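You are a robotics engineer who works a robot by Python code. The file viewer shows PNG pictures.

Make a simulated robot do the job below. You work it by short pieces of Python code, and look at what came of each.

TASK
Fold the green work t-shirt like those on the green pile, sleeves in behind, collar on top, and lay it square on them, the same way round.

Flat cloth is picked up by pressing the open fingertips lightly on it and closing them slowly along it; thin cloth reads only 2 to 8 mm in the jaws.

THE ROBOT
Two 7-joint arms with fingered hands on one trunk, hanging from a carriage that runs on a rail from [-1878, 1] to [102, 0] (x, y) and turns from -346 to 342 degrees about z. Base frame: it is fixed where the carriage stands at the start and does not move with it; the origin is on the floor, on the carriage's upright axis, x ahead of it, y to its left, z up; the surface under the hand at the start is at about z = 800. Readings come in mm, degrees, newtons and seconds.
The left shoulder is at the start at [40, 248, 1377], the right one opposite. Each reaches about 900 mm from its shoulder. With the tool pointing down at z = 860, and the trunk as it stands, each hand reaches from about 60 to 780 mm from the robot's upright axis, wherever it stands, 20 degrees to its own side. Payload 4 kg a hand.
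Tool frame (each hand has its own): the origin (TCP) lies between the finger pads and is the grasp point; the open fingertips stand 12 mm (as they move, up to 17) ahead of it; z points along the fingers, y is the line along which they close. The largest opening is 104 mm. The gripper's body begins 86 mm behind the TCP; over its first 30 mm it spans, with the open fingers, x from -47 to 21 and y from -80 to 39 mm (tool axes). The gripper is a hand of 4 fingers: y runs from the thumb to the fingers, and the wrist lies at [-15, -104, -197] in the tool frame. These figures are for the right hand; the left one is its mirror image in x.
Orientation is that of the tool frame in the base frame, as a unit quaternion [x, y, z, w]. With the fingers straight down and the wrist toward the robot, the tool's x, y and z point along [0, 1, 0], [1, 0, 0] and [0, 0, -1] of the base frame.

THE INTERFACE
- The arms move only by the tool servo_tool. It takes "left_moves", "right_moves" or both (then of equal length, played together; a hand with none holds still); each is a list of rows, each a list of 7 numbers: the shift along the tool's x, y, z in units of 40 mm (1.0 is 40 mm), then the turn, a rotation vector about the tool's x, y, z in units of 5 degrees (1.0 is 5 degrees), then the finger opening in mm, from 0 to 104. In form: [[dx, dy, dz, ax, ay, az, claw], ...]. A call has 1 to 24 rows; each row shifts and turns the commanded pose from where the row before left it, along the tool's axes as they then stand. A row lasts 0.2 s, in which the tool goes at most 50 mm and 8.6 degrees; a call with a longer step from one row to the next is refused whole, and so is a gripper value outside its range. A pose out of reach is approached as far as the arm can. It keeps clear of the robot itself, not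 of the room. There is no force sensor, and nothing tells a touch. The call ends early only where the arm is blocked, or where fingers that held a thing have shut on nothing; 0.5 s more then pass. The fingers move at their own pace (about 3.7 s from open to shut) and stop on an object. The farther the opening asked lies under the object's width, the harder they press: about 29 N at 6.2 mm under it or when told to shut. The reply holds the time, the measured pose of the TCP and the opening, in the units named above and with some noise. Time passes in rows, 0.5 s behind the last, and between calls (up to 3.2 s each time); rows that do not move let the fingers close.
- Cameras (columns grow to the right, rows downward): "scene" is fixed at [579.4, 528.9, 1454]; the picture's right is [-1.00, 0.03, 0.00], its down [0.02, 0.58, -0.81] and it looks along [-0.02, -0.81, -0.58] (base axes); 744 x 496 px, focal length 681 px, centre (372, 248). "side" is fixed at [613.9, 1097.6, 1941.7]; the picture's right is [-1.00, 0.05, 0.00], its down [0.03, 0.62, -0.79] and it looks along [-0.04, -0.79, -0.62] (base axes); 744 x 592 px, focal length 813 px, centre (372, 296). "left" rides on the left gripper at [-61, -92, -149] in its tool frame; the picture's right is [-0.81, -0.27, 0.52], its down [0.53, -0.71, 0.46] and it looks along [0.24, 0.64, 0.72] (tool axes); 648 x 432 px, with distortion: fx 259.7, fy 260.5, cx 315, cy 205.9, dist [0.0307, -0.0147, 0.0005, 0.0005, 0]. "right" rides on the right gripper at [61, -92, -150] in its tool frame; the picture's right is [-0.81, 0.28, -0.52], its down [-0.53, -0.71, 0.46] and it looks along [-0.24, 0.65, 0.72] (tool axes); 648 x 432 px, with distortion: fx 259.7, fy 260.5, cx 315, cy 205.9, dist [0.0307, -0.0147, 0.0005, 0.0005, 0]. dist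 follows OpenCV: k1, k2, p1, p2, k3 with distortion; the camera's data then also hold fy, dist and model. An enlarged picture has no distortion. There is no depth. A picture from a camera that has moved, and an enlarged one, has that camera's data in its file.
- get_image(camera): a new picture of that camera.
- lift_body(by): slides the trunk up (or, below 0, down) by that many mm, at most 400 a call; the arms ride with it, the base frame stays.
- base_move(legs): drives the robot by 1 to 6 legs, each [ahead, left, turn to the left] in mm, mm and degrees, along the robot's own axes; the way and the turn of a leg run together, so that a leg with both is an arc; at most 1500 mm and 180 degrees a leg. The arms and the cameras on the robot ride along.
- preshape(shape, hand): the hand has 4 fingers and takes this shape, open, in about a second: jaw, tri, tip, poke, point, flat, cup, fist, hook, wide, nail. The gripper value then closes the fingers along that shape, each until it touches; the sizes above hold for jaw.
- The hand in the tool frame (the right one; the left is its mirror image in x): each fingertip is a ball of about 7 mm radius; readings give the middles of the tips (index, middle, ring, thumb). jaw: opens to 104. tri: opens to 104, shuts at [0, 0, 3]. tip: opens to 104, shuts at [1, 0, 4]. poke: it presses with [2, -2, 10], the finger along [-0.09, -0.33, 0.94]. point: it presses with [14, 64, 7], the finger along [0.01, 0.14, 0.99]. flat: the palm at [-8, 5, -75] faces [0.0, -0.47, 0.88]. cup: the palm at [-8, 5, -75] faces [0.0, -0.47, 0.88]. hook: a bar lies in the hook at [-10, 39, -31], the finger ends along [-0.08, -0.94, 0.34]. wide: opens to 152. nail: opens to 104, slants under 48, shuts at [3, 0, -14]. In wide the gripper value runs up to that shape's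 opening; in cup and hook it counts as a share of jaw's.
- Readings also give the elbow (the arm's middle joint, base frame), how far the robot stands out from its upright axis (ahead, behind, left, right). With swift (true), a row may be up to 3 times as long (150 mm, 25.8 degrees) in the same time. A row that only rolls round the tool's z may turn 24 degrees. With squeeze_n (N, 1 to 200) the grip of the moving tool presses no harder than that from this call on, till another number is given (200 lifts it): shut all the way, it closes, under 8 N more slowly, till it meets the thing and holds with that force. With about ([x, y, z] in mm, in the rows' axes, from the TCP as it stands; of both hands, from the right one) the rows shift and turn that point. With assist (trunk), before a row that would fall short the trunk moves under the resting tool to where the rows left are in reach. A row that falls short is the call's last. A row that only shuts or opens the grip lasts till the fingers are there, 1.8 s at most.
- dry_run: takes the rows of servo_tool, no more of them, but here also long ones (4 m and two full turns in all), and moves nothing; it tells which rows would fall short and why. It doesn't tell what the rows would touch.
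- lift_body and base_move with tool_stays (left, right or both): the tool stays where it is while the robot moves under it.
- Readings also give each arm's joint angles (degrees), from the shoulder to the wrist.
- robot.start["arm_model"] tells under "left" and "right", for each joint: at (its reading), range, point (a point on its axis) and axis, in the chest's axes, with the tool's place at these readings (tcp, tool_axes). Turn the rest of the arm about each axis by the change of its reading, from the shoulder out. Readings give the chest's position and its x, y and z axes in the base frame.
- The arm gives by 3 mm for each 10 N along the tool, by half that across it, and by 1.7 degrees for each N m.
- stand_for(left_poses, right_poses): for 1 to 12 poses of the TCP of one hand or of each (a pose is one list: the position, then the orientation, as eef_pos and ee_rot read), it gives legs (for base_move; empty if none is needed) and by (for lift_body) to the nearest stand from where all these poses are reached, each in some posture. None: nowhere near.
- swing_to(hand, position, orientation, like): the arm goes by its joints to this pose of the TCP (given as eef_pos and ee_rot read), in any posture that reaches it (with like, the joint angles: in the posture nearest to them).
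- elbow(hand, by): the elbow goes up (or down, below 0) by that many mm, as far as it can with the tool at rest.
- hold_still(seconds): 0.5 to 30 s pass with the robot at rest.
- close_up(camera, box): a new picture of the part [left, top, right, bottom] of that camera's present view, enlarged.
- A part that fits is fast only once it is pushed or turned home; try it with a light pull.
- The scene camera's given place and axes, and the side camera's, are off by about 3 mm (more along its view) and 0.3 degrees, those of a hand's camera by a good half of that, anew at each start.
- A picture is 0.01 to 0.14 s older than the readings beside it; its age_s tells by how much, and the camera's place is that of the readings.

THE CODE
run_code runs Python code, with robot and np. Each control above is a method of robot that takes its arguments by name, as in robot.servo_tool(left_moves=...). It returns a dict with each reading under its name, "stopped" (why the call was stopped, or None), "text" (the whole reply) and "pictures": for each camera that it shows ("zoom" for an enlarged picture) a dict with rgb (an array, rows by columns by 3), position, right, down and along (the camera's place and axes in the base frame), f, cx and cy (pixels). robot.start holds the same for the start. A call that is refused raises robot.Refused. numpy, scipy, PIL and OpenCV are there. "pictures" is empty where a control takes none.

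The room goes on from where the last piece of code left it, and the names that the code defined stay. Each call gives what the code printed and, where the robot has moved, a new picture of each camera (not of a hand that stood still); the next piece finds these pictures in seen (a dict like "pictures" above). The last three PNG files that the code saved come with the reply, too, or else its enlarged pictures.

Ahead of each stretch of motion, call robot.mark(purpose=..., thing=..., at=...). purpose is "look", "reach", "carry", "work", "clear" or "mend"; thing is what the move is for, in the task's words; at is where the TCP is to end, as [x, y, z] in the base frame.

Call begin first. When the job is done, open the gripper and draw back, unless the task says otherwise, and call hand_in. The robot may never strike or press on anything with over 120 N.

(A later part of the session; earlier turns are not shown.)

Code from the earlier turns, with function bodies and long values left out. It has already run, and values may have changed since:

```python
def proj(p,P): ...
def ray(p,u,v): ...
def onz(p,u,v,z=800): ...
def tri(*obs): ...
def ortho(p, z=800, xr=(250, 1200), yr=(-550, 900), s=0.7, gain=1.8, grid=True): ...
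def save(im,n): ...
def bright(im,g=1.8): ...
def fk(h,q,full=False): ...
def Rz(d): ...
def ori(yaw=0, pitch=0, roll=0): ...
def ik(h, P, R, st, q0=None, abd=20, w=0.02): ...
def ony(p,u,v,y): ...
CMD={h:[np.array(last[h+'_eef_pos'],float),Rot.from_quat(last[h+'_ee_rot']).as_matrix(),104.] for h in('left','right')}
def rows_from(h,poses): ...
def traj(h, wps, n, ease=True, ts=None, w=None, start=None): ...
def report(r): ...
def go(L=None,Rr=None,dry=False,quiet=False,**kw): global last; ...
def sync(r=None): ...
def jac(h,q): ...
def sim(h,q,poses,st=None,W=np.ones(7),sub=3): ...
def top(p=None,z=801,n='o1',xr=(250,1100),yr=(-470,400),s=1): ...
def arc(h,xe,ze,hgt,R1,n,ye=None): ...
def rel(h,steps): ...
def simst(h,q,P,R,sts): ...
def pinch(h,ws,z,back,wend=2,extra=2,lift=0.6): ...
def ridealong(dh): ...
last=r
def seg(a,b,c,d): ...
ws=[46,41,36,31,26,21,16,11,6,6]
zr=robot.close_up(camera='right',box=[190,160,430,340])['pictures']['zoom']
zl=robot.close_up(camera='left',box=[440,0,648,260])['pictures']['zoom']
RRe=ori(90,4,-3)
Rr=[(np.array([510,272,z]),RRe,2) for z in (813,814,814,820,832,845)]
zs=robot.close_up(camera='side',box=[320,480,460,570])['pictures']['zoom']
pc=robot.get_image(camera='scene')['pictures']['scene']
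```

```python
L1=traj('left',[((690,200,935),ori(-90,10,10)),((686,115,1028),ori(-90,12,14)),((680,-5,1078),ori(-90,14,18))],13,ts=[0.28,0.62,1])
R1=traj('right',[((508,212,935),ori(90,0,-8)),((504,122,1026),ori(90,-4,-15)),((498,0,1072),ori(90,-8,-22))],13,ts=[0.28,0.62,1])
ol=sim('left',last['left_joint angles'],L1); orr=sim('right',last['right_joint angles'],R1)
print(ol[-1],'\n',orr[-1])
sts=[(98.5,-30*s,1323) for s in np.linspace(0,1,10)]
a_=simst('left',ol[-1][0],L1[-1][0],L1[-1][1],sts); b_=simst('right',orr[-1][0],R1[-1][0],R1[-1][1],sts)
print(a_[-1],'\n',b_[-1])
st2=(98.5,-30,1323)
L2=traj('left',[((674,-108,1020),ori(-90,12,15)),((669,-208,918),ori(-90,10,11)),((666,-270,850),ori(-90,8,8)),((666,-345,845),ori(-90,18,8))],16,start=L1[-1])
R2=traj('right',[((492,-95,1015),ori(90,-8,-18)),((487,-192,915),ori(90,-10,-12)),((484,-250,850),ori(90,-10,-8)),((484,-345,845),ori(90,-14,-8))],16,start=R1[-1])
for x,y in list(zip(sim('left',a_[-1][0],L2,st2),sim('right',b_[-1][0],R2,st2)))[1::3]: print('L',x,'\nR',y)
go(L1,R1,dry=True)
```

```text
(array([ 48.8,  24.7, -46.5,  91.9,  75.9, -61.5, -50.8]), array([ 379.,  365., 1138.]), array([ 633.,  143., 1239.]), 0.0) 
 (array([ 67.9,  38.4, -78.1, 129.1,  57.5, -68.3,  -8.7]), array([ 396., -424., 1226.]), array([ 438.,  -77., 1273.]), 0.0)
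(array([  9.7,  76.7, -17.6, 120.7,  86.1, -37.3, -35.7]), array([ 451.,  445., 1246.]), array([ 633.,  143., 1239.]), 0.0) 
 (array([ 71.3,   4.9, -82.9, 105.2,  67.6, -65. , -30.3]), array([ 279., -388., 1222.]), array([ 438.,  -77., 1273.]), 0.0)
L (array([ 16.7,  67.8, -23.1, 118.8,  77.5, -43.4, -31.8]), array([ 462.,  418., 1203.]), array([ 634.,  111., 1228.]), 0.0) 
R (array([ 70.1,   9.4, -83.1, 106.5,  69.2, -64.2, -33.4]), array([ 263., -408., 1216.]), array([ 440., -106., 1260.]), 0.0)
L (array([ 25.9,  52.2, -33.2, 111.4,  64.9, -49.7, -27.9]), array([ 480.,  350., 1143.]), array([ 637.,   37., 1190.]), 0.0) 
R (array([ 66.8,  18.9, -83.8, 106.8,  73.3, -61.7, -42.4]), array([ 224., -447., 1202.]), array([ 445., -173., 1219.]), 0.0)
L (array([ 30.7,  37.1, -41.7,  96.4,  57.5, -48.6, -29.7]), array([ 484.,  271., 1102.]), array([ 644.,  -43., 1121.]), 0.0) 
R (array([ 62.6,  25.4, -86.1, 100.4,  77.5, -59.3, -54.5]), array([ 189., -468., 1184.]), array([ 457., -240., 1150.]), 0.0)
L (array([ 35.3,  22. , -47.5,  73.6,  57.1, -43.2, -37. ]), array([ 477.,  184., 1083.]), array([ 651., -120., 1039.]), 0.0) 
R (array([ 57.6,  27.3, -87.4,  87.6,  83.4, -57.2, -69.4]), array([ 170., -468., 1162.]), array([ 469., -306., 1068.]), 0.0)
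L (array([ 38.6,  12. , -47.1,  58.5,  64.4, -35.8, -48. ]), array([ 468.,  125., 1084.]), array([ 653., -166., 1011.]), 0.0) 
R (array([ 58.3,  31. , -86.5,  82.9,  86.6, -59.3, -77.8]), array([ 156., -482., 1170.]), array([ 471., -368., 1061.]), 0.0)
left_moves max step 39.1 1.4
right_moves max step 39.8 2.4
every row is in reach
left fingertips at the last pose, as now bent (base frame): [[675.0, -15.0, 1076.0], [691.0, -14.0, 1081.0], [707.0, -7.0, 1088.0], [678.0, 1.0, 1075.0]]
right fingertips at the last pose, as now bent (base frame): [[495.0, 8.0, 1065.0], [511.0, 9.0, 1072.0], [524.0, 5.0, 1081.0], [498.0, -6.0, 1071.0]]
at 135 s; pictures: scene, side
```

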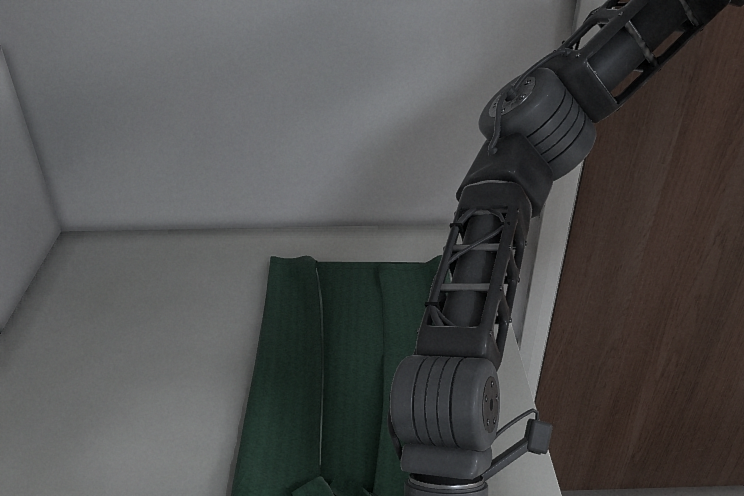

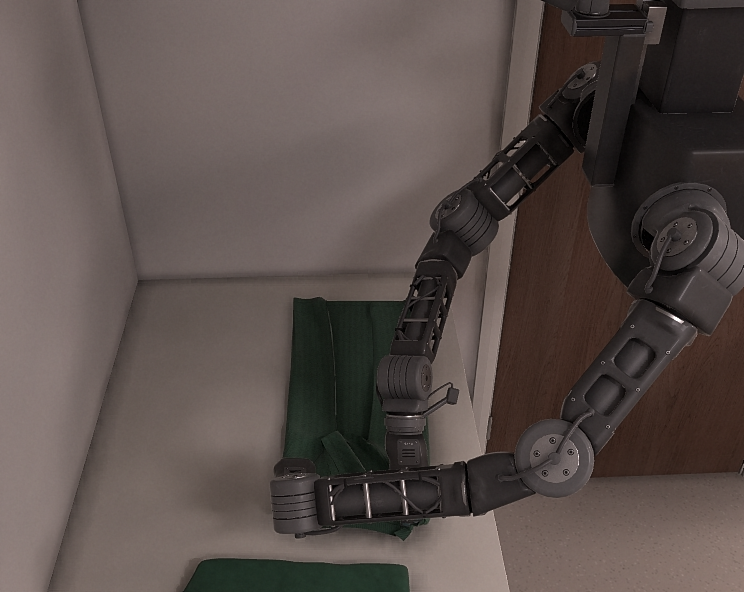

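```python
def elbsim(h,q,P,R,st,dz):
    C=Rz(st[1]); c=np.array([st[0],0,st[2]]); q=np.array(q,float); z0=fk(h,q)[2][3][2]
    for it in range(200):
        J=jac(h,q); n=np.linalg.svd(J)[2][-1]
        e0=fk(h,q)[2][3][2]; g=fk(h,q+n*0.1)[2][3][2]-e0
        if abs(e0-z0)>=abs(dz) or abs(g)<0.01: break
        q=q+n*np.sign(g*dz)*1.0
        q=sim(h,q,[(P,R)],st,sub=1)[0][0]
    return sim(h,q,[(P,R)],st)[0]
st0=(98.5,0.4,1323)
for k,dz in [(0,-35),(5,-80),(5,-110),(7,-110),(7,-140)]:
    o1=sim('right',last['right_joint angles'],R1[:k+1],st0)
    e=elbsim('right',o1[-1][0],R1[k][0],R1[k][1],st0,dz)
    o2=sim('right',e[0],R1[k+1:],st0)
    b_=simst('right',o2[-1][0],R1[-1][0],R1[-1][1],sts)
    o3=sim('right',b_[-1][0],R2,st2)
    print(k,dz,'before',o1[-1][1],'after',e[0],e[1],'\n  apex',o2[-1][:2],'\n  turned',b_[-1][:2],'\n  mid',o3[7][:2],'\n  end',o3[-1][:2])
```

```text
0 -35 before [ 386. -173. 1123.] after [ 39.6 -10.  -69.7  63.2  50.6 -50.6 -32.7] [ 348. -162. 1087.] 
  apex (array([ 46.9,  31.5, -58.6, 129.1,  50.3, -82.3, -19.2]), array([ 364., -394., 1136.])) 
  turned (array([ 55.1,   1.1, -70.5, 105.2,  56.8, -78.7, -37.9]), array([ 256., -351., 1146.])) 
  mid (array([ 46.7,  22.1, -68.2, 100.4,  66.8, -72.5, -59.2]), array([ 164., -435., 1118.])) 
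  end (array([ 45.8,  30. , -66.4,  80.6,  75.2, -70.9, -83.6]), array([ 131., -464., 1126.]))
5 -80 before [ 426. -276. 1169.] after [ 41.6   5.  -64.4  98.6  42.4 -73.1 -20.5] [ 366. -247. 1088.] 
  apex (array([ 42.8,  29.2, -54.9, 129.1,  48.3, -85.3, -21.8]), array([ 355., -383., 1118.])) 
  turned (array([ 51.9,  -0.2, -68. , 105.2,  54.4, -81.4, -39.7]), array([ 251., -341., 1132.])) 
  mid (array([ 43.5,  20.8, -64.6, 100.4,  64.4, -75.3, -60.5]), array([ 160., -425., 1105.])) 
  end (array([ 43.2,  28.9, -62.3,  80.6,  72.5, -73.2, -84.3]), array([ 128., -457., 1116.]))
5 -110 before [ 426. -276. 1169.] after [ 32.3  -0.4 -55.5  98.6  34.9 -79.4 -28.5] [ 328. -219. 1058.] 
  apex (array([ 31.6,  20.7, -44.9, 129.1,  41.3, -94.1, -30.5]), array([ 322., -341., 1069.])) 
  turned (array([ 42.3,  -4.7, -61.1, 105.2,  46.6, -89. , -46. ]), array([ 233., -302., 1096.])) 
  mid (array([ 34.4,  15.7, -54.1, 100.5,  56.8, -83.4, -65.1]), array([ 146., -388., 1070.])) 
  end (array([ 35.7,  24.4, -50.1,  80.6,  63.8, -80.1, -87.1]), array([ 121., -430., 1087.]))
7 -110 before [ 429. -326. 1193.] after [ 39.1  10.  -57.9 111.4  40.5 -83.5 -22.3] [ 358. -277. 1082.] 
  apex (array([ 37.9,  25.9, -50.5, 129.1,  45.6, -89.1, -25.3]), array([ 342., -367., 1096.])) 
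  turned (array([ 47.7,  -2. , -65. , 105.2,  51.2, -84.7, -42.3]), array([ 243., -325., 1115.])) 
  mid (array([ 39.5,  18.8, -60. , 100.5,  61.2, -78.8, -62.3]), array([ 154., -410., 1089.])) 
  end (array([ 39.9,  27.2, -57.1,  80.6,  68.8, -76.1, -85.3]), array([ 124., -446., 1103.]))
7 -140 before [ 429. -326. 1193.] after [ 30.4   3.8 -50.3 111.4  33.4 -89.4 -30.3] [ 322. -244. 1053.] 
  apex (array([ 28.4,  17.5, -42.2, 129.1,  38.8, -96.7, -33.6]), array([ 311., -325., 1056.])) 
  turned (array([ 39.5,  -6.3, -59.1, 105.2,  44.1, -91.2, -48.2]), array([ 227., -289., 1086.])) 
  mid (array([ 31.8,  13.7, -51. , 100.5,  54.2, -85.8, -66.8]), array([ 143., -375., 1061.])) 
  end (array([ 33.7,  22.8, -46.5,  80.6,  61. , -82.1, -88.2]), array([ 120., -420., 1079.]))
at 135 s; pictures: none, as the robot has not moved
```

```python
r=go(L1[:6],R1[:6])
dz=1052-last['right_elbow'][2]
r=robot.elbow(hand='right',by=float(dz)); last=r; report(r)
o=sim('right',last['right_joint angles'],R1[6:]); ymin=min(x[1][1] for x in o); print(o[-1],ymin)
if ymin>-350:
    r=go(L1[6:],R1[6:])
zc=robot.close_up(camera='scene',box=[160,40,560,496])['pictures']['zoom']
zl=robot.get_image(camera='left')['pictures']['left'];zr=robot.get_image(camera='right')['pictures']['right']
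save(bright(zc['rgb'],2.2),'z1');save(bright(zl['rgb'],2.2),'z2');save(bright(zr['rgb'],2.2),'z3')
```

```text
t 136.7 stopped None chest [98.2, 0.1, 1322.7] [100.6, -1.0, 0.4] out [630.0, 90.0, 510.0, 330.0]
left [688.  161.4 987.2] d [-0.2  1.2  1.2] dR [ 0.1 -0.2  0.1] w 5.8 elbow [333.0, 429.0, 1135.1] q [41.5, 37.2, -40.6, 82.0, 91.4, -67.4, -73.4]
   tips [[-5.5, 9.7, 4.4], [10.7, 10.3, 4.2], [27.9, 4.0, 1.2], [-1.8, -6.0, 2.6]] z [983.7, 987.3, 992.6, 983.2]
right [506.1 170.2 985.7] d [-0.1  0.5  0.3] dR [ 0.1 -0.4  0.1] w 5.2 elbow [426.0, -275.9, 1168.9] q [61.1, 10.5, -83.2, 98.7, 54.2, -59.0, -6.9]
   tips [[5.8, 8.6, 2.9], [-12.5, 9.4, 3.4], [-26.6, 4.3, 1.1], [1.2, -6.1, 2.0]] z [981.4, 984.6, 989.9, 983.7]
t 138.6 stopped None chest [98.6, -0.2, 1322.9] [100.6, -1.0, 0.4] out [630.0, 90.0, 510.0, 320.0]
left [688.4 161.  986.5] d [0.2 0.8 0.5] dR [ 0.  -0.2  0.1] w 5.8 elbow [333.0, 429.0, 1135.1] q [41.4, 37.1, -40.5, 81.8, 91.5, -67.4, -73.6]
   tips [[-5.5, 9.7, 4.4], [10.7, 10.3, 4.2], [27.9, 4.0, 1.2], [-1.8, -6.0, 2.6]] z [983.0, 986.7, 991.9, 982.5]
right [506.6 169.9 985.6] d [0.4 0.2 0.2] dR [-0.1 -0.1  0.2] w 5.2 elbow [326.0, -216.9, 1057.0] q [32.0, -1.0, -55.1, 98.4, 34.5, -79.7, -29.2]
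   tips [[5.8, 8.6, 2.9], [-12.5, 9.4, 3.4], [-26.6, 4.3, 1.1], [1.2, -6.1, 2.0]] z [981.3, 984.4, 989.7, 983.6]
(array([ 31. ,  20.1, -44.4, 129.1,  40.9, -94.6, -31.1]), array([ 321., -338., 1067.]), array([ 438.,  -77., 1273.]), 0.0) -338.0
t 140.9 stopped None chest [98.3, -0.2, 1322.8] [100.6, -1.1, 0.4] out [620.0, 90.0, 450.0, 440.0]
left [ 680.    -4.5 1078.5] d [0.  0.5 0.5] dR [-0.2 -0.1 -0. ] w 5.8 elbow [379.8, 369.9, 1143.1] q [49.6, 25.9, -47.8, 92.2, 77.2, -60.3, -50.7]
   tips [[-5.5, 9.7, 4.4], [10.7, 10.3, 4.2], [27.9, 4.0, 1.2], [-1.8, -6.0, 2.6]] z [1075.2, 1080.4, 1086.8, 1074.1]
right [4.9800e+02 1.0000e-01 1.0725e+03] d [0.  0.1 0.5] dR [-0.   0.  -0.3] w 5.4 elbow [340.0, -364.0, 1093.9] q [37.4, 25.2, -50.1, 129.0, 45.1, -89.6, -25.5]
   tips [[5.8, 8.6, 2.9], [-12.5, 9.4, 3.4], [-26.6, 4.3, 1.1], [1.2, -6.1, 2.0]] z [1066.5, 1072.7, 1080.8, 1071.1]
at 143 s; pictures: scene, right, left, side, z1.png, z2.png, z3.png
```

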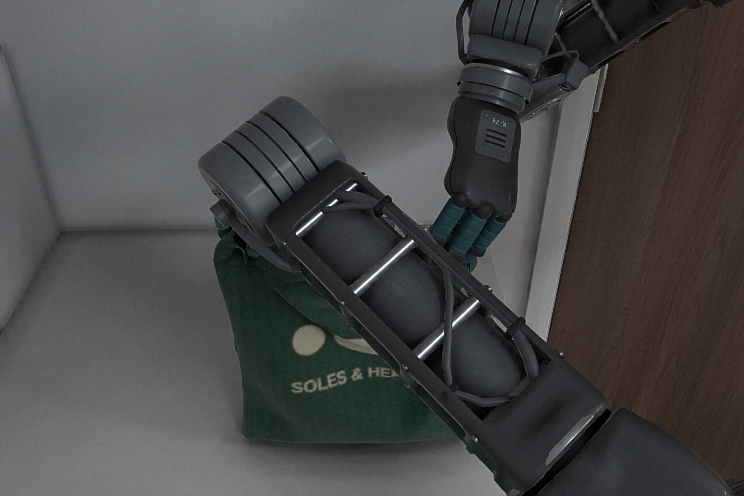

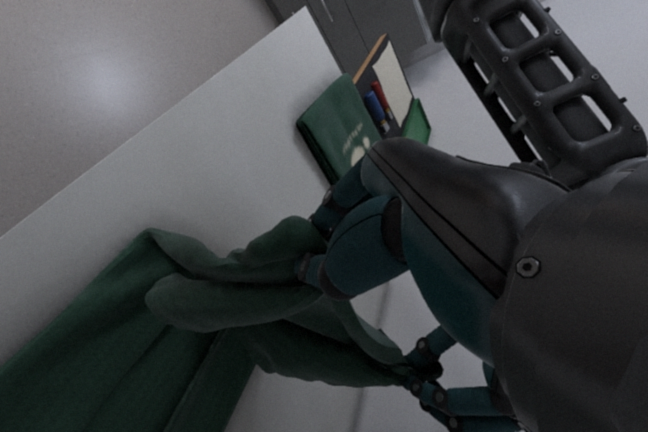

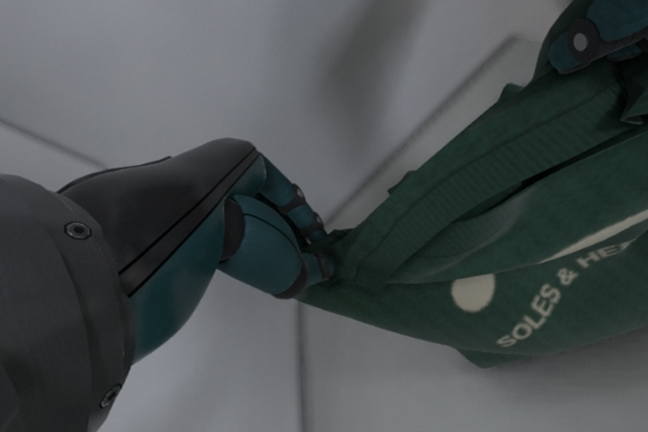

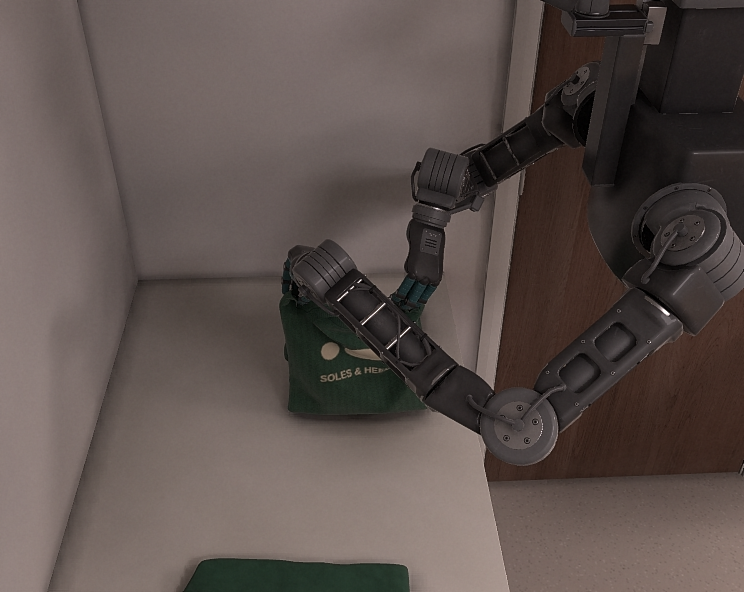

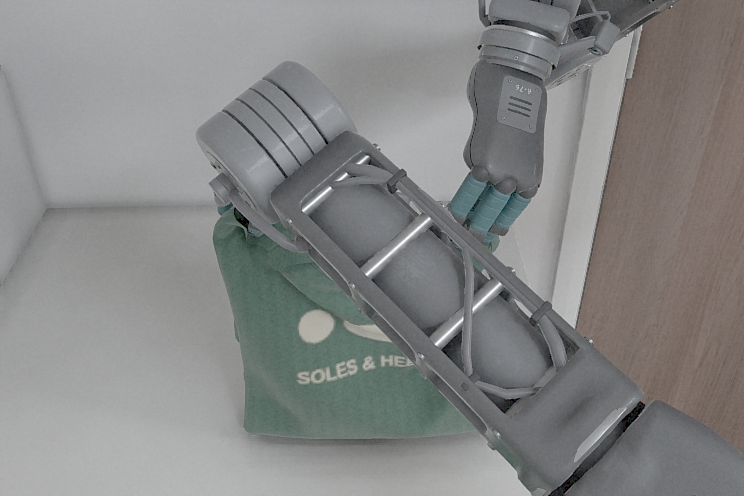

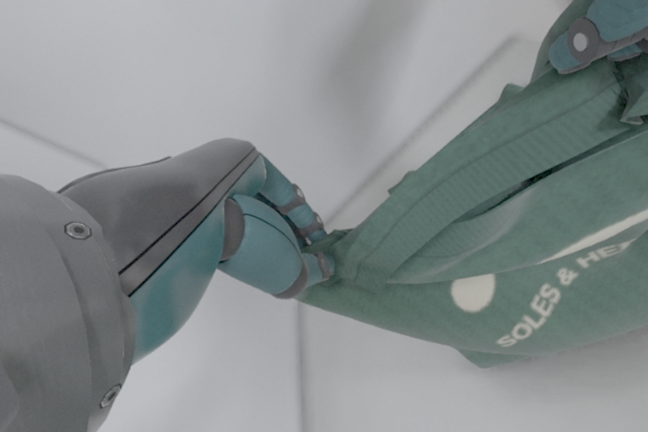

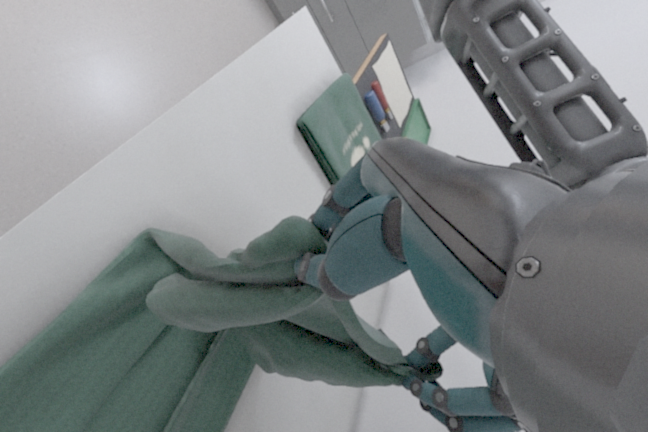

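```python
pile1=robot.close_up(camera='right',box=[280,50,440,190])['pictures']['zoom']
save(bright(pile1['rgb'],2),'z1'); save(ortho(pile1,z=835,xr=(480,760),yr=(320,700),s=2),'o1')
r=robot.base_move(legs=[[0,0,-30]],tool_stays='both'); last=r; report(r); sync()
```

```text
t 148.3 stopped None chest [98.4, 0.1, 1322.7] [101.8, -1.5, -29.4] out [550.0, 90.0, 640.0, 310.0]
left [ 6.7960e+02 -4.0000e-01  1.0787e+03] d [-0.4  4.6  0.7] dR [-0.1 -0.3  0.2] w 5.8 elbow [449.2, 449.1, 1251.0] q [12.6, 77.8, -20.9, 120.6, 86.9, -36.2, -36.1]
   tips [[-5.5, 9.7, 4.4], [10.7, 10.3, 4.2], [27.9, 4.0, 1.2], [-1.8, -6.0, 2.6]] z [1075.3, 1080.6, 1087.1, 1074.3]
right [ 498.     2.9 1072.2] d [0.  2.9 0.2] dR [-0.  -0.   0.4] w 5.4 elbow [246.0, -323.1, 1112.9] q [47.3, -2.0, -64.5, 105.4, 50.7, -85.2, -42.4]
   tips [[5.8, 8.6, 2.9], [-12.5, 9.4, 3.4], [-26.6, 4.3, 1.1], [1.2, -6.1, 2.0]] z [1066.2, 1072.4, 1080.5, 1070.8]
at 149 s; pictures: scene, left, side, z1.png, o1.png
```

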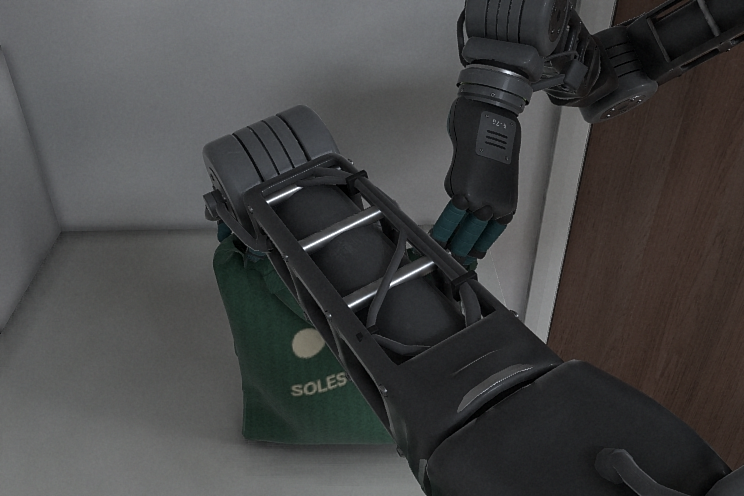

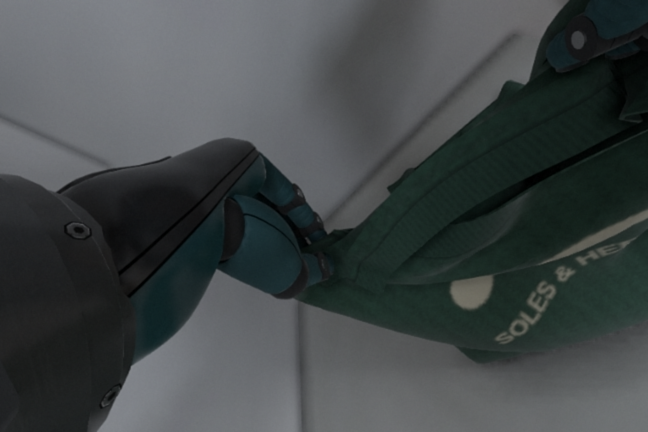

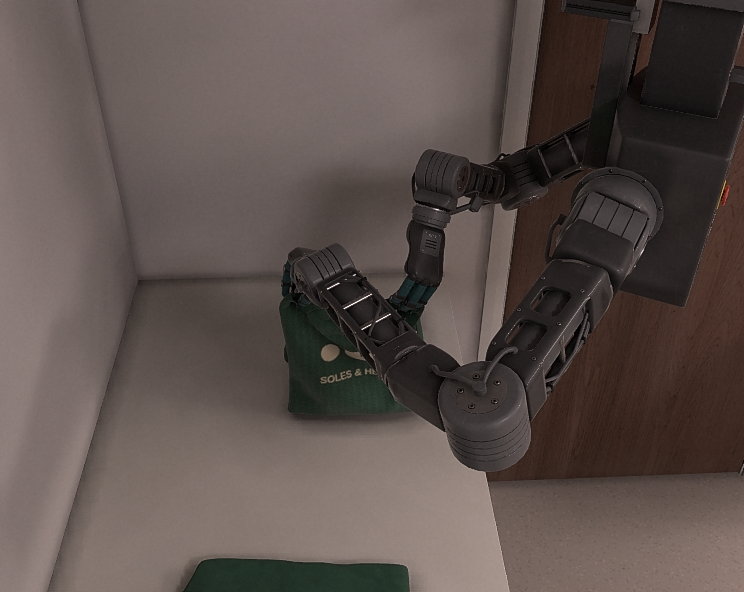

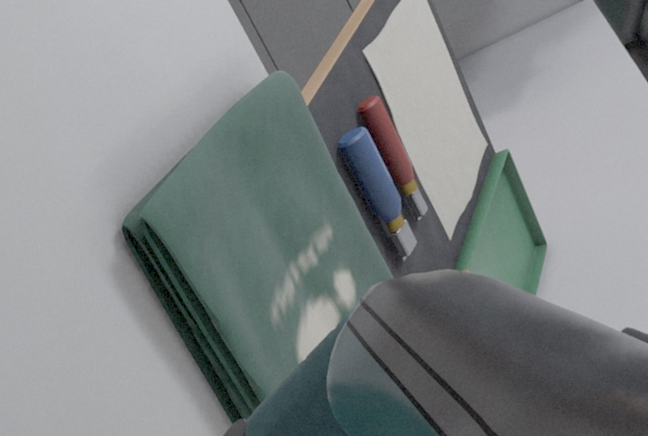

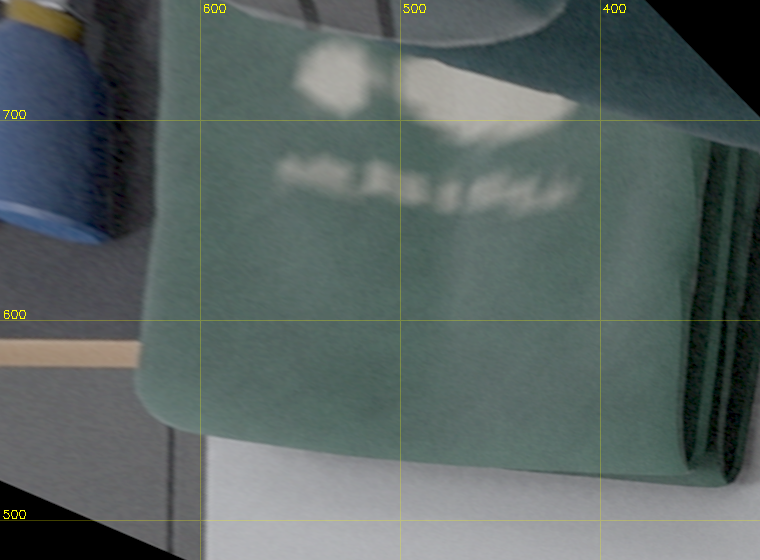

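```python
print({h:(CMD[h][0].round(1),CMD[h][2]) for h in CMD}, last['time'])
L2=traj('left',[((675,-105,1022),ori(-90,12,15)),((669,-205,920),ori(-90,10,11)),((666,-268,852),ori(-90,8,8))],13,ts=[0.33,0.72,1])
R2=traj('right',[((492,-95,1015),ori(90,-12,-20)),((487,-190,915),ori(90,-17,-15)),((484,-248,852),ori(90,-20,-10))],13,ts=[0.33,0.72,1])
st2=(98.4,-29.4,1323)
for dz in (-40,-60,-75):
    e=elbsim('right',last['right_joint angles'],CMD['right'][0],CMD['right'][1],st2,dz)
    o=sim('right',e[0],R2,st2); print(dz,e[:2],'\n   ',o[5][:2],'\n   ',o[-1][:3])
print(sim('left',last['left_joint angles'],L2,st2)[-1])
go(L2,R2,dry=True)
```

```text
{'left': (array([ 6.7960e+02, -4.0000e-01,  1.0787e+03]), np.int64(2)), 'right': (array([ 498. ,    2.9, 1072.2]), np.int64(2))} 148.3
-40 (array([ 34.9,  -9.1, -55.9, 105.4,  39.6, -94.5, -51.8]), array([ 219., -265., 1073.])) 
    (array([ 30.4,   7.1, -50.8, 107.1,  43.8, -92.4, -62.6]), array([ 161., -339., 1053.])) 
    (array([ 28.2,  15.7, -49.5,  90.6,  45. , -84.5, -76. ]), array([ 126., -375., 1052.]), array([ 464., -279., 1073.]))
-60 (array([  22.2,  -18.8,  -48.1,  105.4,   25.5, -102.4,  -64.2]), array([ 189., -191., 1053.])) 
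    (array([  19.1,   -4.2,  -39.7,  107.1,   30.1, -101.4,  -74.6]), array([ 144., -261., 1026.])) 
    (array([ 18.7,   5.4, -34.9,  90.6,  31.5, -92.5, -86.2]), array([ 117., -310., 1024.]), array([ 464., -279., 1073.]))
-75 (array([  20. ,  -20.7,  -46.9,  105.4,   22.7, -103.5,  -66.7]), array([ 183., -177., 1052.])) 
    (array([  17.2,   -6.5,  -38. ,  107.1,   27.3, -102.7,  -77.1]), array([ 141., -245., 1024.])) 
    (array([ 17.3,   3.2, -32.5,  90.6,  28.8, -93.7, -88.3]), array([ 116., -297., 1021.]), array([ 464., -279., 1073.]))
(array([ 38. ,  18.5, -49.6,  68. ,  58.5, -42.5, -38.4]), array([ 478.,  164., 1087.]), array([ 653., -137., 1033.]), 0.0)
left_moves max step 38.7 1.2
right_moves max step 37.6 1.9
every row is in reach
left fingertips at the last pose, as now bent (base frame): [[661.0, -278.0, 848.0], [678.0, -278.0, 851.0], [694.0, -272.0, 855.0], [664.0, -262.0, 849.0]]
right fingertips at the last pose, as now bent (base frame): [[480.0, -241.0, 844.0], [496.0, -240.0, 848.0], [511.0, -243.0, 854.0], [483.0, -255.0, 852.0]]
at 149 s; pictures: scene, side
```

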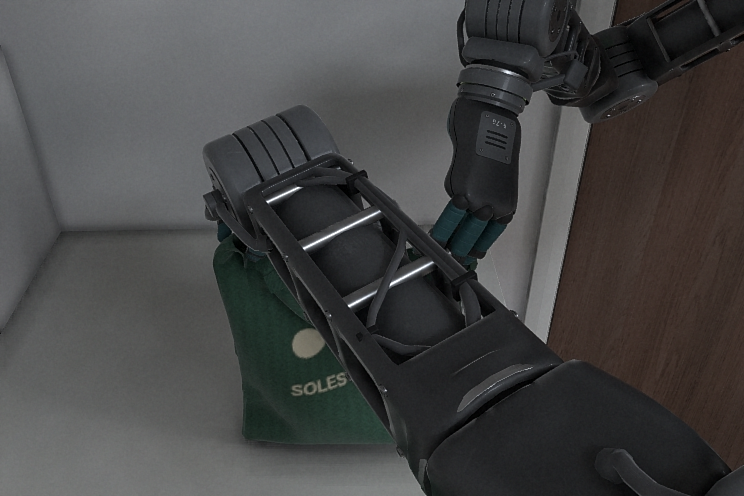

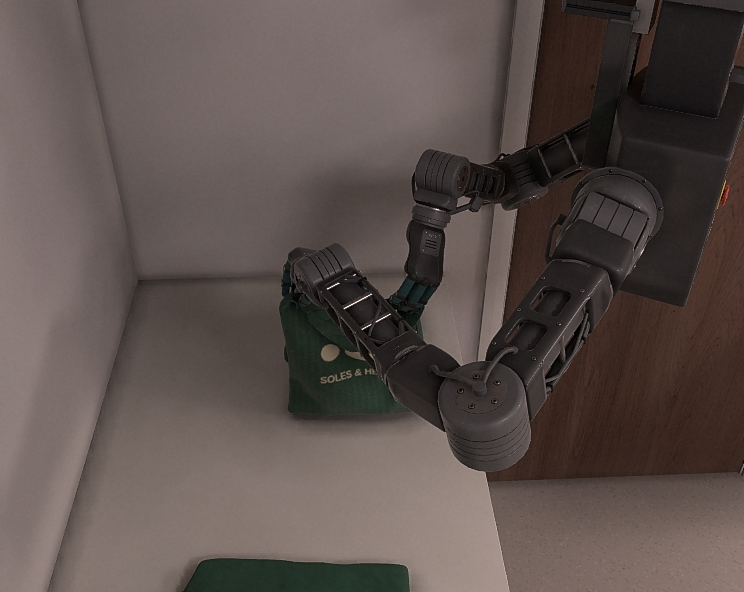

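```python
robot.mark(purpose='work',thing='green work t-shirt (fold collar half over)',at=[666,-268,852])
r=robot.elbow(hand='right',by=-55); last=r; report(r)
r=go(L2[:7],R2[:7])
o=sim('right',last['right_joint angles'],R2[7:]); print('pred',o[-1][:2])
if o[-1][1][1]<-345:
    r=robot.elbow(hand='right',by=-25); last=r; report(r)
    o=sim('right',last['right_joint angles'],R2[7:]); print('pred',o[-1][:2])
if o[-1][1][1]>=-350:
    r=go(L2[7:],R2[7:])
p=top(z=815)
zc=robot.close_up(camera='scene',box=[200,180,520,450])['pictures']['zoom']
save(bright(zc['rgb'],2.2),'z1')
```

```text
t 150.1 stopped None chest [98.4, -0.2, 1322.2] [101.8, -1.5, -29.4] out [550.0, 90.0, 640.0, 310.0]
left [ 6.7980e+02 -8.0000e-01  1.0788e+03] d [ 0.2 -0.4  0.1] dR [ 0.  -0.  -0.1] w 5.8 elbow [449.2, 449.1, 1251.0] q [12.7, 77.8, -20.9, 120.6, 87.0, -36.3, -36.1]
   tips [[-5.5, 9.7, 4.4], [10.7, 10.3, 4.2], [27.9, 4.0, 1.2], [-1.8, -6.0, 2.6]] z [1075.4, 1080.7, 1087.2, 1074.4]
right [ 497.7    2.5 1072.4] d [-0.3 -0.4  0.2] dR [-0.1 -0.  -0. ] w 5.4 elbow [218.0, -262.0, 1070.9] q [34.4, -9.5, -55.4, 105.5, 39.1, -95.2, -52.2]
   tips [[5.8, 8.6, 2.9], [-12.5, 9.4, 3.4], [-26.6, 4.3, 1.1], [1.2, -6.1, 2.0]] z [1066.4, 1072.6, 1080.7, 1071.0]
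t 152.9 stopped None chest [99.0, 1.8, 1322.6] [101.8, -1.5, -29.4] out [620.0, 90.0, 530.0, 370.0]
left [ 671.1 -163.7  966.2] d [-0.4  0.2  0.4] dR [ 0.  -0.2 -0.1] w 5.8 elbow [486.1, 289.1, 1112.0] q [31.4, 40.1, -42.0, 99.8, 59.0, -48.8, -28.7]
   tips [[-5.5, 9.7, 4.4], [10.7, 10.3, 4.2], [27.9, 4.0, 1.2], [-1.8, -6.0, 2.6]] z [962.6, 966.5, 971.9, 962.2]
right [ 489.1 -148.1  958.4] d [ 0.1  3.  -0.9] dR [-0.   0.1  0.1] w 5.4 elbow [162.0, -389.1, 1076.9] q [36.9, 15.1, -58.4, 105.2, 51.0, -84.7, -59.7]
   tips [[5.8, 8.6, 2.9], [-11.4, 9.2, 2.7], [-26.6, 4.3, 1.1], [1.2, -6.1, 2.0]] z [951.9, 956.8, 963.8, 957.8]
pred (array([ 34.9,  20.4, -58.9,  90.8,  52.2, -79. , -71.1]), array([ 136., -407., 1075.]))
t 154.1 stopped None chest [98.3, -0.4, 1323.0] [101.7, -1.5, -29.4] out [620.0, 90.0, 520.0, 350.0]
left [ 670.7 -166.6  965.6] d [-0.8 -2.7 -0.2] dR [-0.1 -0.2 -0.2] w 5.8 elbow [486.1, 289.1, 1112.0] q [31.4, 40.1, -41.9, 99.7, 59.2, -48.7, -28.9]
   tips [[-5.5, 9.7, 4.4], [10.7, 10.3, 4.2], [27.9, 4.0, 1.2], [-1.8, -6.0, 2.6]] z [962.0, 965.9, 971.3, 961.6]
right [ 488.6 -151.5  959.1] d [-0.4 -0.4 -0.2] dR [-0.3  0.2 -0. ] w 5.4 elbow [150.8, -355.0, 1053.2] q [30.2, 10.4, -51.2, 105.1, 44.8, -90.3, -64.7]
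   tips [[5.8, 8.6, 2.9], [-11.4, 9.2, 2.7], [-26.6, 4.3, 1.1], [1.2, -6.1, 2.0]] z [952.6, 957.4, 964.4, 958.5]
pred (array([ 28.9,  16.2, -50.5,  90.6,  45.8, -83.9, -75.5]), array([ 127., -379., 1054.]))
at 155 s; pictures: scene, right, left, side, o1.png, z1.png
```

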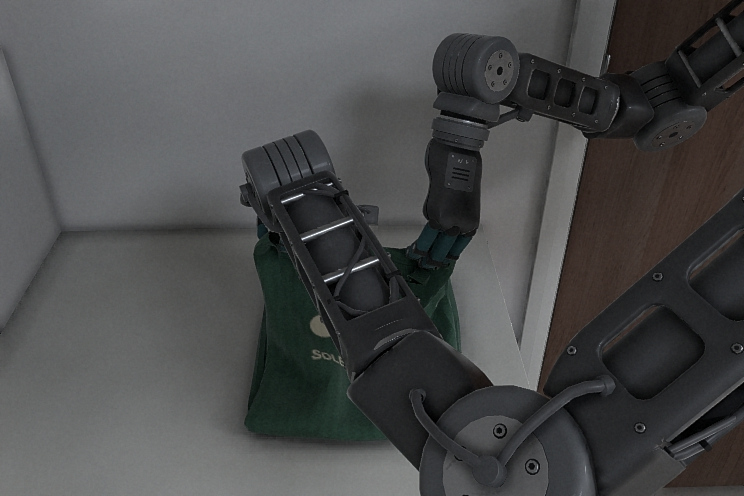

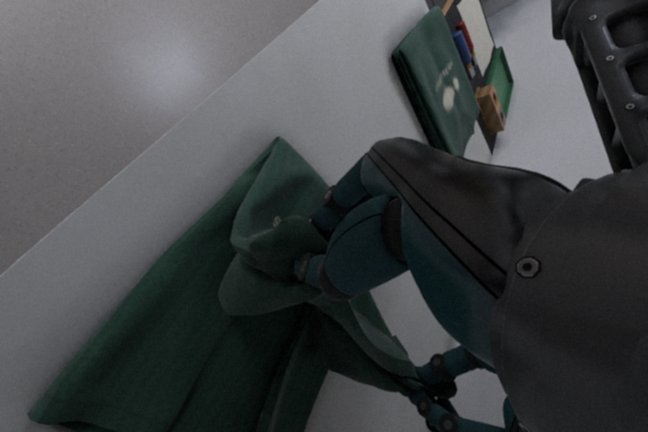

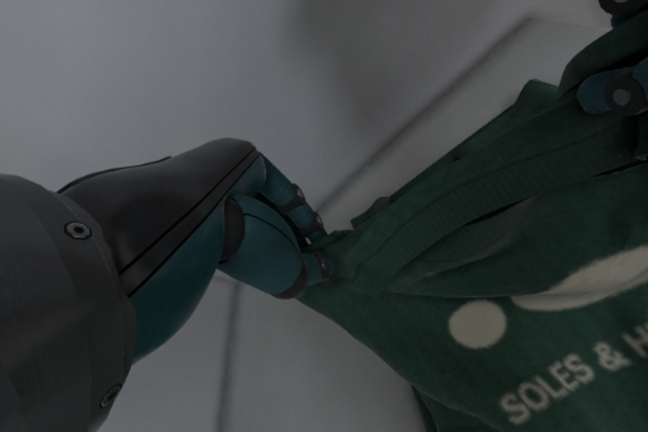

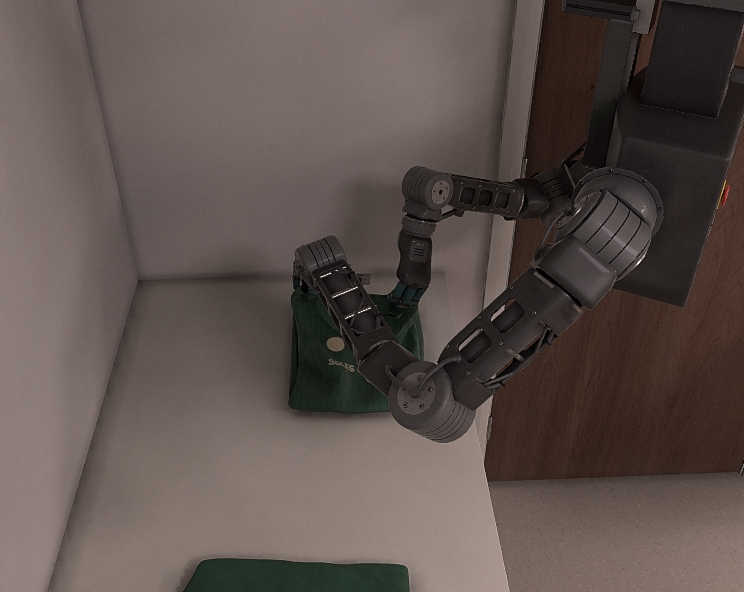

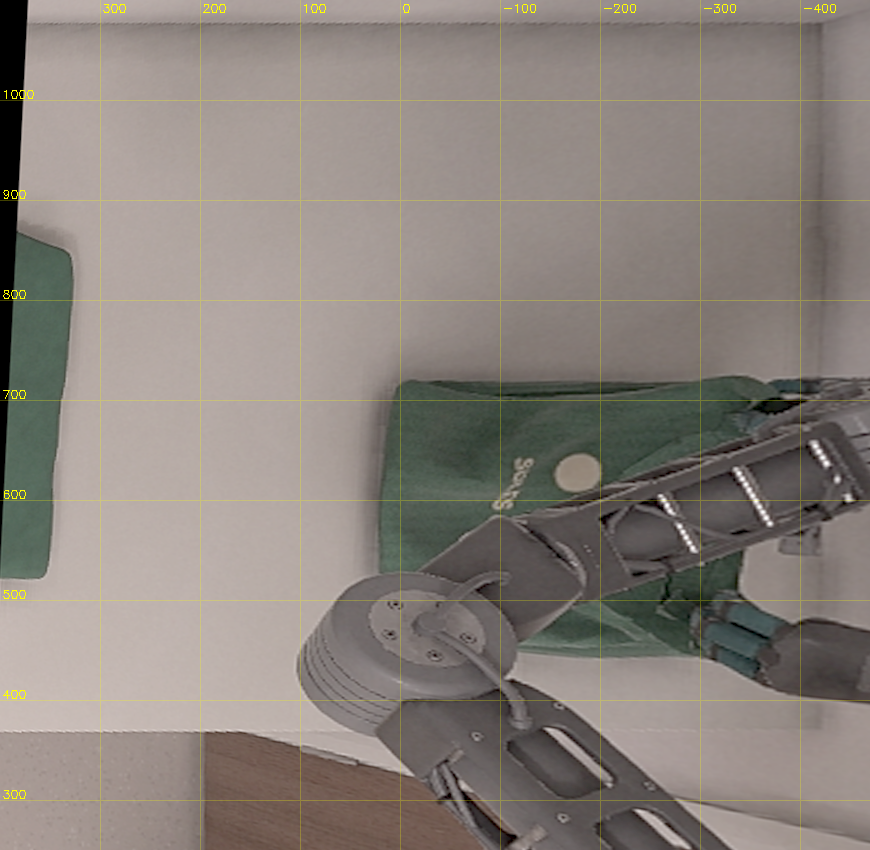

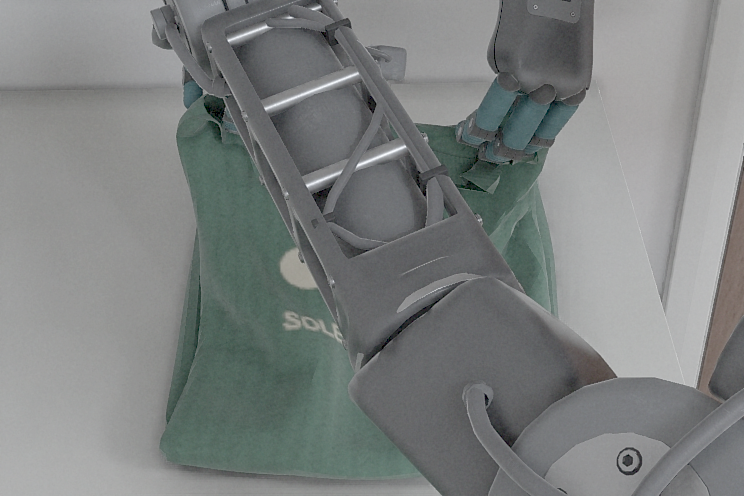

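```python
def simd(h,q,poses,st,gain=0.35):
    q=np.array(q,float); out=[]
    for P,R,*_ in poses:
        q=sim(h,q,[(P,R)],st,sub=2)[0][0]
        n=np.linalg.svd(jac(h,q))[2][-1]; g=np.zeros(7)
        g[1]=max(0,17-q[1]); g[5]=-np.sign(q[5])*max(0,abs(q[5])-82)*0.7
        q=q+n*(n@g)*gain*2
        o=sim(h,q,[(P,R)],st,sub=2)[0]; q=o[0]; out.append(o)
    return out
# check against what happened
print(simd('right',[34.4,-9.5,-55.4,105.5,39.1,-95.2,-52.2],R2[:7],st2)[-1][:2],' real (162,-389,1077) blocked')
print(simd('right',[32,-1,-55.1,98.4,34.5,-79.7,-29.2],R1[6:],st0)[-1][:2],' real (340,-364,1094)')
for hd,cz in [(-12,1230),(-8,1200),(-4,1160)]:
    e=elbsim('right',last['right_joint angles'],CMD['right'][0],CMD['right'][1],st2,-22)
    sts=[(98.4,-29.4+(hd+29.4)*s,1323) for s in np.linspace(0,1,6)]+[(98.4,hd,1323+(cz-1323)*s) for s in np.linspace(0,1,6)]
    b=simst('right',e[0],CMD['right'][0],CMD['right'][1],sts); a=simst('left',last['left_joint angles'],CMD['left'][0],CMD['left'][1],sts)
    st=(98.4,hd,cz); print(hd,cz,'elbow',e[1],b[5][1],b[-1][:2],'left',a[-1][0],a[-1][3])
    Ra=traj('right',[((487,-190,915),ori(90,-18,-24)),((484,-248,852),ori(90,-22,-26)),((484,-335,845),ori(90,-32,-26)),((484,-320,900),ori(70,-25,-20)),((480,-290,890),ori(-10,0,-8)),((480,-293,820),ori(-90,2,0))],42)
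    o=simd('right',b[-1][0],Ra,st); print('   R',[x[1].tolist() for x in o[2::5]],max(abs(x[0][5]) for x in o),o[-1][0])
    La=traj('left',[((666,-268,852),ori(-90,14,10)),((666,-350,845),ori(-90,28,10)),((672,-297,820),ori(-90,2,10))],18)
    o=simd('left',a[-1][0],La,st); print('   L',[(int(x[0][3]),x[3]) for x in o[1::2]])
```

```text
(array([ 40.8,  17.3, -62.4, 105.1,  54.1, -81.2, -57.3]), array([ 167., -405., 1092.]))  real (162,-389,1077) blocked
(array([ 38.9,  26.6, -51.4, 129.1,  46.2, -88.3, -24.5]), array([ 345., -371., 1101.]))  real (340,-364,1094)
-12 1230 elbow [ 138. -305. 1031.] [ 160. -342. 1019.] (array([  21. ,   11.8,  -27.6,  125.1,   41. , -110.6,  -58.5]), array([ 212., -332.,  941.])) left [ 50.4  18.4 -49.7  87.8  63.1 -61.2 -33.8] 0.0
   R [[200.0, -388.0, 958.0], [155.0, -447.0, 978.0], [114.0, -483.0, 1002.0], [121.0, -491.0, 1013.0], [119.0, -468.0, 989.0], [92.0, -402.0, 941.0], [104.0, -316.0, 911.0], [122.0, -263.0, 906.0]] 114.3 [   3.3   -0.3  -23.   109.2  -41.5 -114.3   83.8]
   L [(84, 0.0), (78, 0.0), (70, 0.0), (60, 0.0), (47, 0.0), (36, 0.0), (34, 0.0), (33, 0.0), (35, 0.0)]
-8 1200 elbow [ 138. -305. 1031.] [ 164. -351. 1019.] (array([  22.3,   13. ,  -23.3,  129.3,   43.7, -115.4,  -54.3]), array([ 241., -332.,  916.])) left [ 54.8  13.  -50.7  84.3  64.5 -63.8 -34.7] 0.0
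   R [[228.0, -400.0, 938.0], [178.0, -468.0, 968.0], [131.0, -507.0, 1000.0], [136.0, -517.0, 1013.0], [139.0, -500.0, 993.0], [121.0, -453.0, 944.0], [140.0, -379.0, 902.0], [141.0, -287.0, 878.0]] 118.8 [   2.5    0.6  -19.7  115.6  -42.9 -118.8   80.4]
   L [(81, 0.0), (76, 0.0), (67, 0.0), (57, 0.0), (44, 0.0), (33, 0.0), (29, 0.0), (27, 0.0), (30, 0.0)]
-4 1160 elbow [ 138. -305. 1031.] [ 169. -361. 1020.] (array([  25.8,   13.5,  -18.5,  132.8,   48. , -121.8,  -48.8]), array([ 281., -328.,  887.])) left [ 60.    7.2 -51.1  80.2  66.5 -66.8 -35.2] 0.0
   R [[266.0, -410.0, 916.0], [209.0, -492.0, 959.0], [153.0, -535.0, 1005.0], [155.0, -544.0, 1023.0], [162.0, -535.0, 1007.0], [161.0, -508.0, 964.0], [200.0, -459.0, 923.0], [208.0, -407.0, 888.0]] 135.5 [  11.8   22.1  -28.8  122.4  -16.6 -135.5   98.7]
   L [(77, 0.0), (73, 0.0), (65, 0.0), (55, 0.0), (42, 0.0), (31, 0.0), (23, 0.0), (21, 0.0), (24, 0.0)]
at 155 s; pictures: none, as the robot has not moved
```

```python
for dz in (0,-22):
  e=elbsim('right',last['right_joint angles'],CMD['right'][0],CMD['right'][1],st2,dz) if dz else (last['right_joint angles'],)
  for ro,pi_ in [(-30,-22),(-40,-22),(-40,-32),(-48,-28)]:
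    Ra=traj('right',[((487,-192,912),ori(90,(pi_-16)/2,ro*0.85)),((484,-248,852),ori(90,pi_,ro))],6)
    Rb=traj('right',[((484,-335,845),ori(90,pi_-8,ro)),((480,-325,895),ori(80,pi_-5,ro))],10,start=Ra[-1])
    Rc=traj('right',[((470,-300,900),ori(20,0,-15)),((470,-292,860),ori(-10,3,-5))],14,start=Rb[-1])
    o=simd('right',e[0],Ra+Rb+Rc,st2); print(dz,ro,pi_,[x[1][:2].astype(int).tolist() for x in o[2::3]],o[5][0])
```

```text
0 -30 -22 [[104, -387], [69, -406], [62, -425], [59, -433], [59, -433], [54, -424], [37, -394], [19, -341], [12, -302], [9, -292]] [ 22.7  25.9 -53.4 102.4  40.5 -65.9 -82.4]
0 -40 -22 [[81, -393], [40, -414], [34, -433], [31, -442], [29, -439], [26, -426], [20, -389], [17, -330], [12, -295], [9, -289]] [ 18.9  29.9 -53.4 105.6  39.1 -55.3 -88.2]
0 -40 -32 [[89, -393], [55, -412], [46, -433], [43, -441], [46, -438], [44, -426], [34, -395], [20, -343], [12, -301], [9, -290]] [ 21.7  28.7 -59.2 106.6  26.9 -60.2 -81.9]
0 -48 -28 [[69, -397], [28, -419], [21, -441], [18, -449], [15, -443], [15, -427], [14, -386], [17, -327], [12, -292], [9, -287]] [ 17.8  32.4 -56.8 107.7  30.6 -48.9 -89. ]
-22 -30 -22 [[95, -356], [60, -376], [54, -397], [52, -406], [53, -403], [49, -390], [33, -353], [19, -305], [12, -284], [9, -284]] [ 17.1  21.5 -46.2 102.4  37.  -69.9 -87.6]
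-22 -40 -22 [[70, -358], [29, -381], [24, -403], [22, -412], [21, -406], [20, -388], [17, -343], [18, -296], [12, -280], [9, -282]] [ 12.6  25.1 -45.3 105.6  36.8 -59.5 -94.6]
-22 -40 -32 [[77, -360], [42, -384], [34, -405], [32, -414], [35, -408], [35, -393], [28, -352], [20, -304], [12, -282], [9, -282]] [ 15.3  24.7 -51.6 106.6  24.7 -63.  -88.5]
-22 -48 -28 [[56, -362], [14, -388], [9, -411], [6, -420], [5, -410], [6, -391], [9, -341], [18, -293], [12, -277], [9, -279]] [ 11.   27.8 -48.4 107.7  29.9 -52.4 -96.8]
at 155 s; pictures: none, as the robot has not moved
```

```python
for dz in (-28,-33,-45):
  e=elbsim('right',last['right_joint angles'],CMD['right'][0],CMD['right'][1],st2,dz); print(e[:2])
  for ro,pi_ in [(-35,-25),(-42,-30)]:
    Ra=traj('right',[((487,-192,912),ori(90,(pi_-16)/2,ro*0.85)),((484,-248,852),ori(90,pi_,ro))],5)
    Rb=traj('right',[((484,-335,845),ori(90,pi_-8,ro)),((480,-325,895),ori(80,pi_-5,ro))],10,start=Ra[-1])
    o=simd('right',e[0],Ra+Rb,st2); print(' ',dz,ro,pi_,[x[1][:2].astype(int).tolist() for x in o[::2]],o[4][0])
```

```text
(array([ 19.3,  -0.2, -39.6, 105.1,  32.1, -98.8, -75.9]), array([ 135., -282., 1025.]))
  -28 -35 -25 [[122, -308], [70, -347], [44, -363], [40, -377], [37, -391], [36, -394], [37, -390], [40, -387]] [ 12.8  20.7 -44.1 104.6  31.5 -67.5 -92.2]
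  -28 -42 -30 [[119, -309], [54, -349], [27, -367], [23, -381], [20, -397], [20, -399], [20, -393], [23, -388]] [ 10.8  23.  -46.3 107.   25.8 -61.6 -94.6]
(array([  15.6,   -5.1,  -35.5,  105.1,   26.3, -101.6,  -81. ]), array([ 130., -250., 1020.]))
  -33 -35 -25 [[118, -282], [66, -329], [40, -347], [37, -361], [34, -376], [34, -379], [35, -374], [38, -370]] [ 10.4  18.3 -40.9 104.6  30.  -69.1 -95.1]
  -33 -42 -30 [[114, -283], [50, -331], [23, -350], [19, -365], [16, -381], [16, -383], [17, -376], [21, -370]] [  8.1  20.5 -42.9 107.   24.7 -63.  -98. ]
(array([  14. ,   -7.4,  -33.8,  105.1,   23.7, -102.7,  -83.4]), array([ 129., -235., 1019.]))
  -45 -35 -25 [[116, -270], [65, -321], [39, -340], [36, -354], [34, -370], [33, -373], [34, -367], [38, -363]] [  9.5  17.2 -39.7 104.6  29.3 -69.7 -96.3]
  -45 -42 -30 [[113, -271], [48, -323], [21, -343], [18, -358], [15, -374], [15, -377], [16, -369], [20, -363]] [  7.   19.4 -41.6 107.   24.2 -63.6 -99.4]
at 155 s; pictures: none, as the robot has not moved
```

```python
r=robot.elbow(hand='right',by=-38); last=r; report(r)
La=traj('left',[((669,-210,917),ori(-90,10,11)),((666,-268,852),ori(-90,8,8))],5)
Ra=traj('right',[((487,-192,912),ori(90,-21,-29)),((484,-248,852),ori(90,-25,-35))],5)
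o=simd('right',last['right_joint angles'],Ra,st2); print('pred',o[-1][:2])
if o[-1][1][1]>-365:
    r=go(La,Ra)
p=top(z=815)
zl=robot.get_image(camera='left')['pictures']['left'];zr=robot.get_image(camera='right')['pictures']['right']
save(bright(zl['rgb'],2.2),'z2');save(bright(zr['rgb'],2.2),'z3')
```

```text
t 156.3 stopped None chest [98.5, 0.3, 1322.5] [101.8, -1.5, -29.4] out [620.0, 90.0, 520.0, 320.0]
left [ 670.9 -165.4  965.5] d [-0.6 -1.5 -0.3] dR [-0.1 -0.1 -0.1] w 5.8 elbow [486.1, 289.1, 1112.0] q [31.5, 40.1, -41.9, 99.7, 59.2, -48.7, -28.8]
   tips [[-5.5, 9.7, 4.4], [10.7, 10.3, 4.2], [27.9, 4.0, 1.2], [-1.8, -6.0, 2.6]] z [961.9, 965.8, 971.2, 961.5]
right [ 488.2 -150.7  958.6] d [-0.8  0.4 -0.7] dR [-0.   0.2  0.1] w 5.4 elbow [135.0, -283.9, 1024.8] q [19.6, 0.2, -39.9, 105.1, 32.6, -98.8, -75.6]
   tips [[5.8, 8.6, 2.9], [-11.4, 9.2, 2.7], [-26.6, 4.3, 1.1], [1.2, -6.1, 2.0]] z [952.1, 956.9, 964.0, 958.0]
pred (array([ 13.1,  21. , -44.5, 104.6,  31.7, -67.3, -91.9]), array([  44., -365., 1026.]))
at 159 s; pictures: scene, side, o1.png, z2.png, z3.png
```

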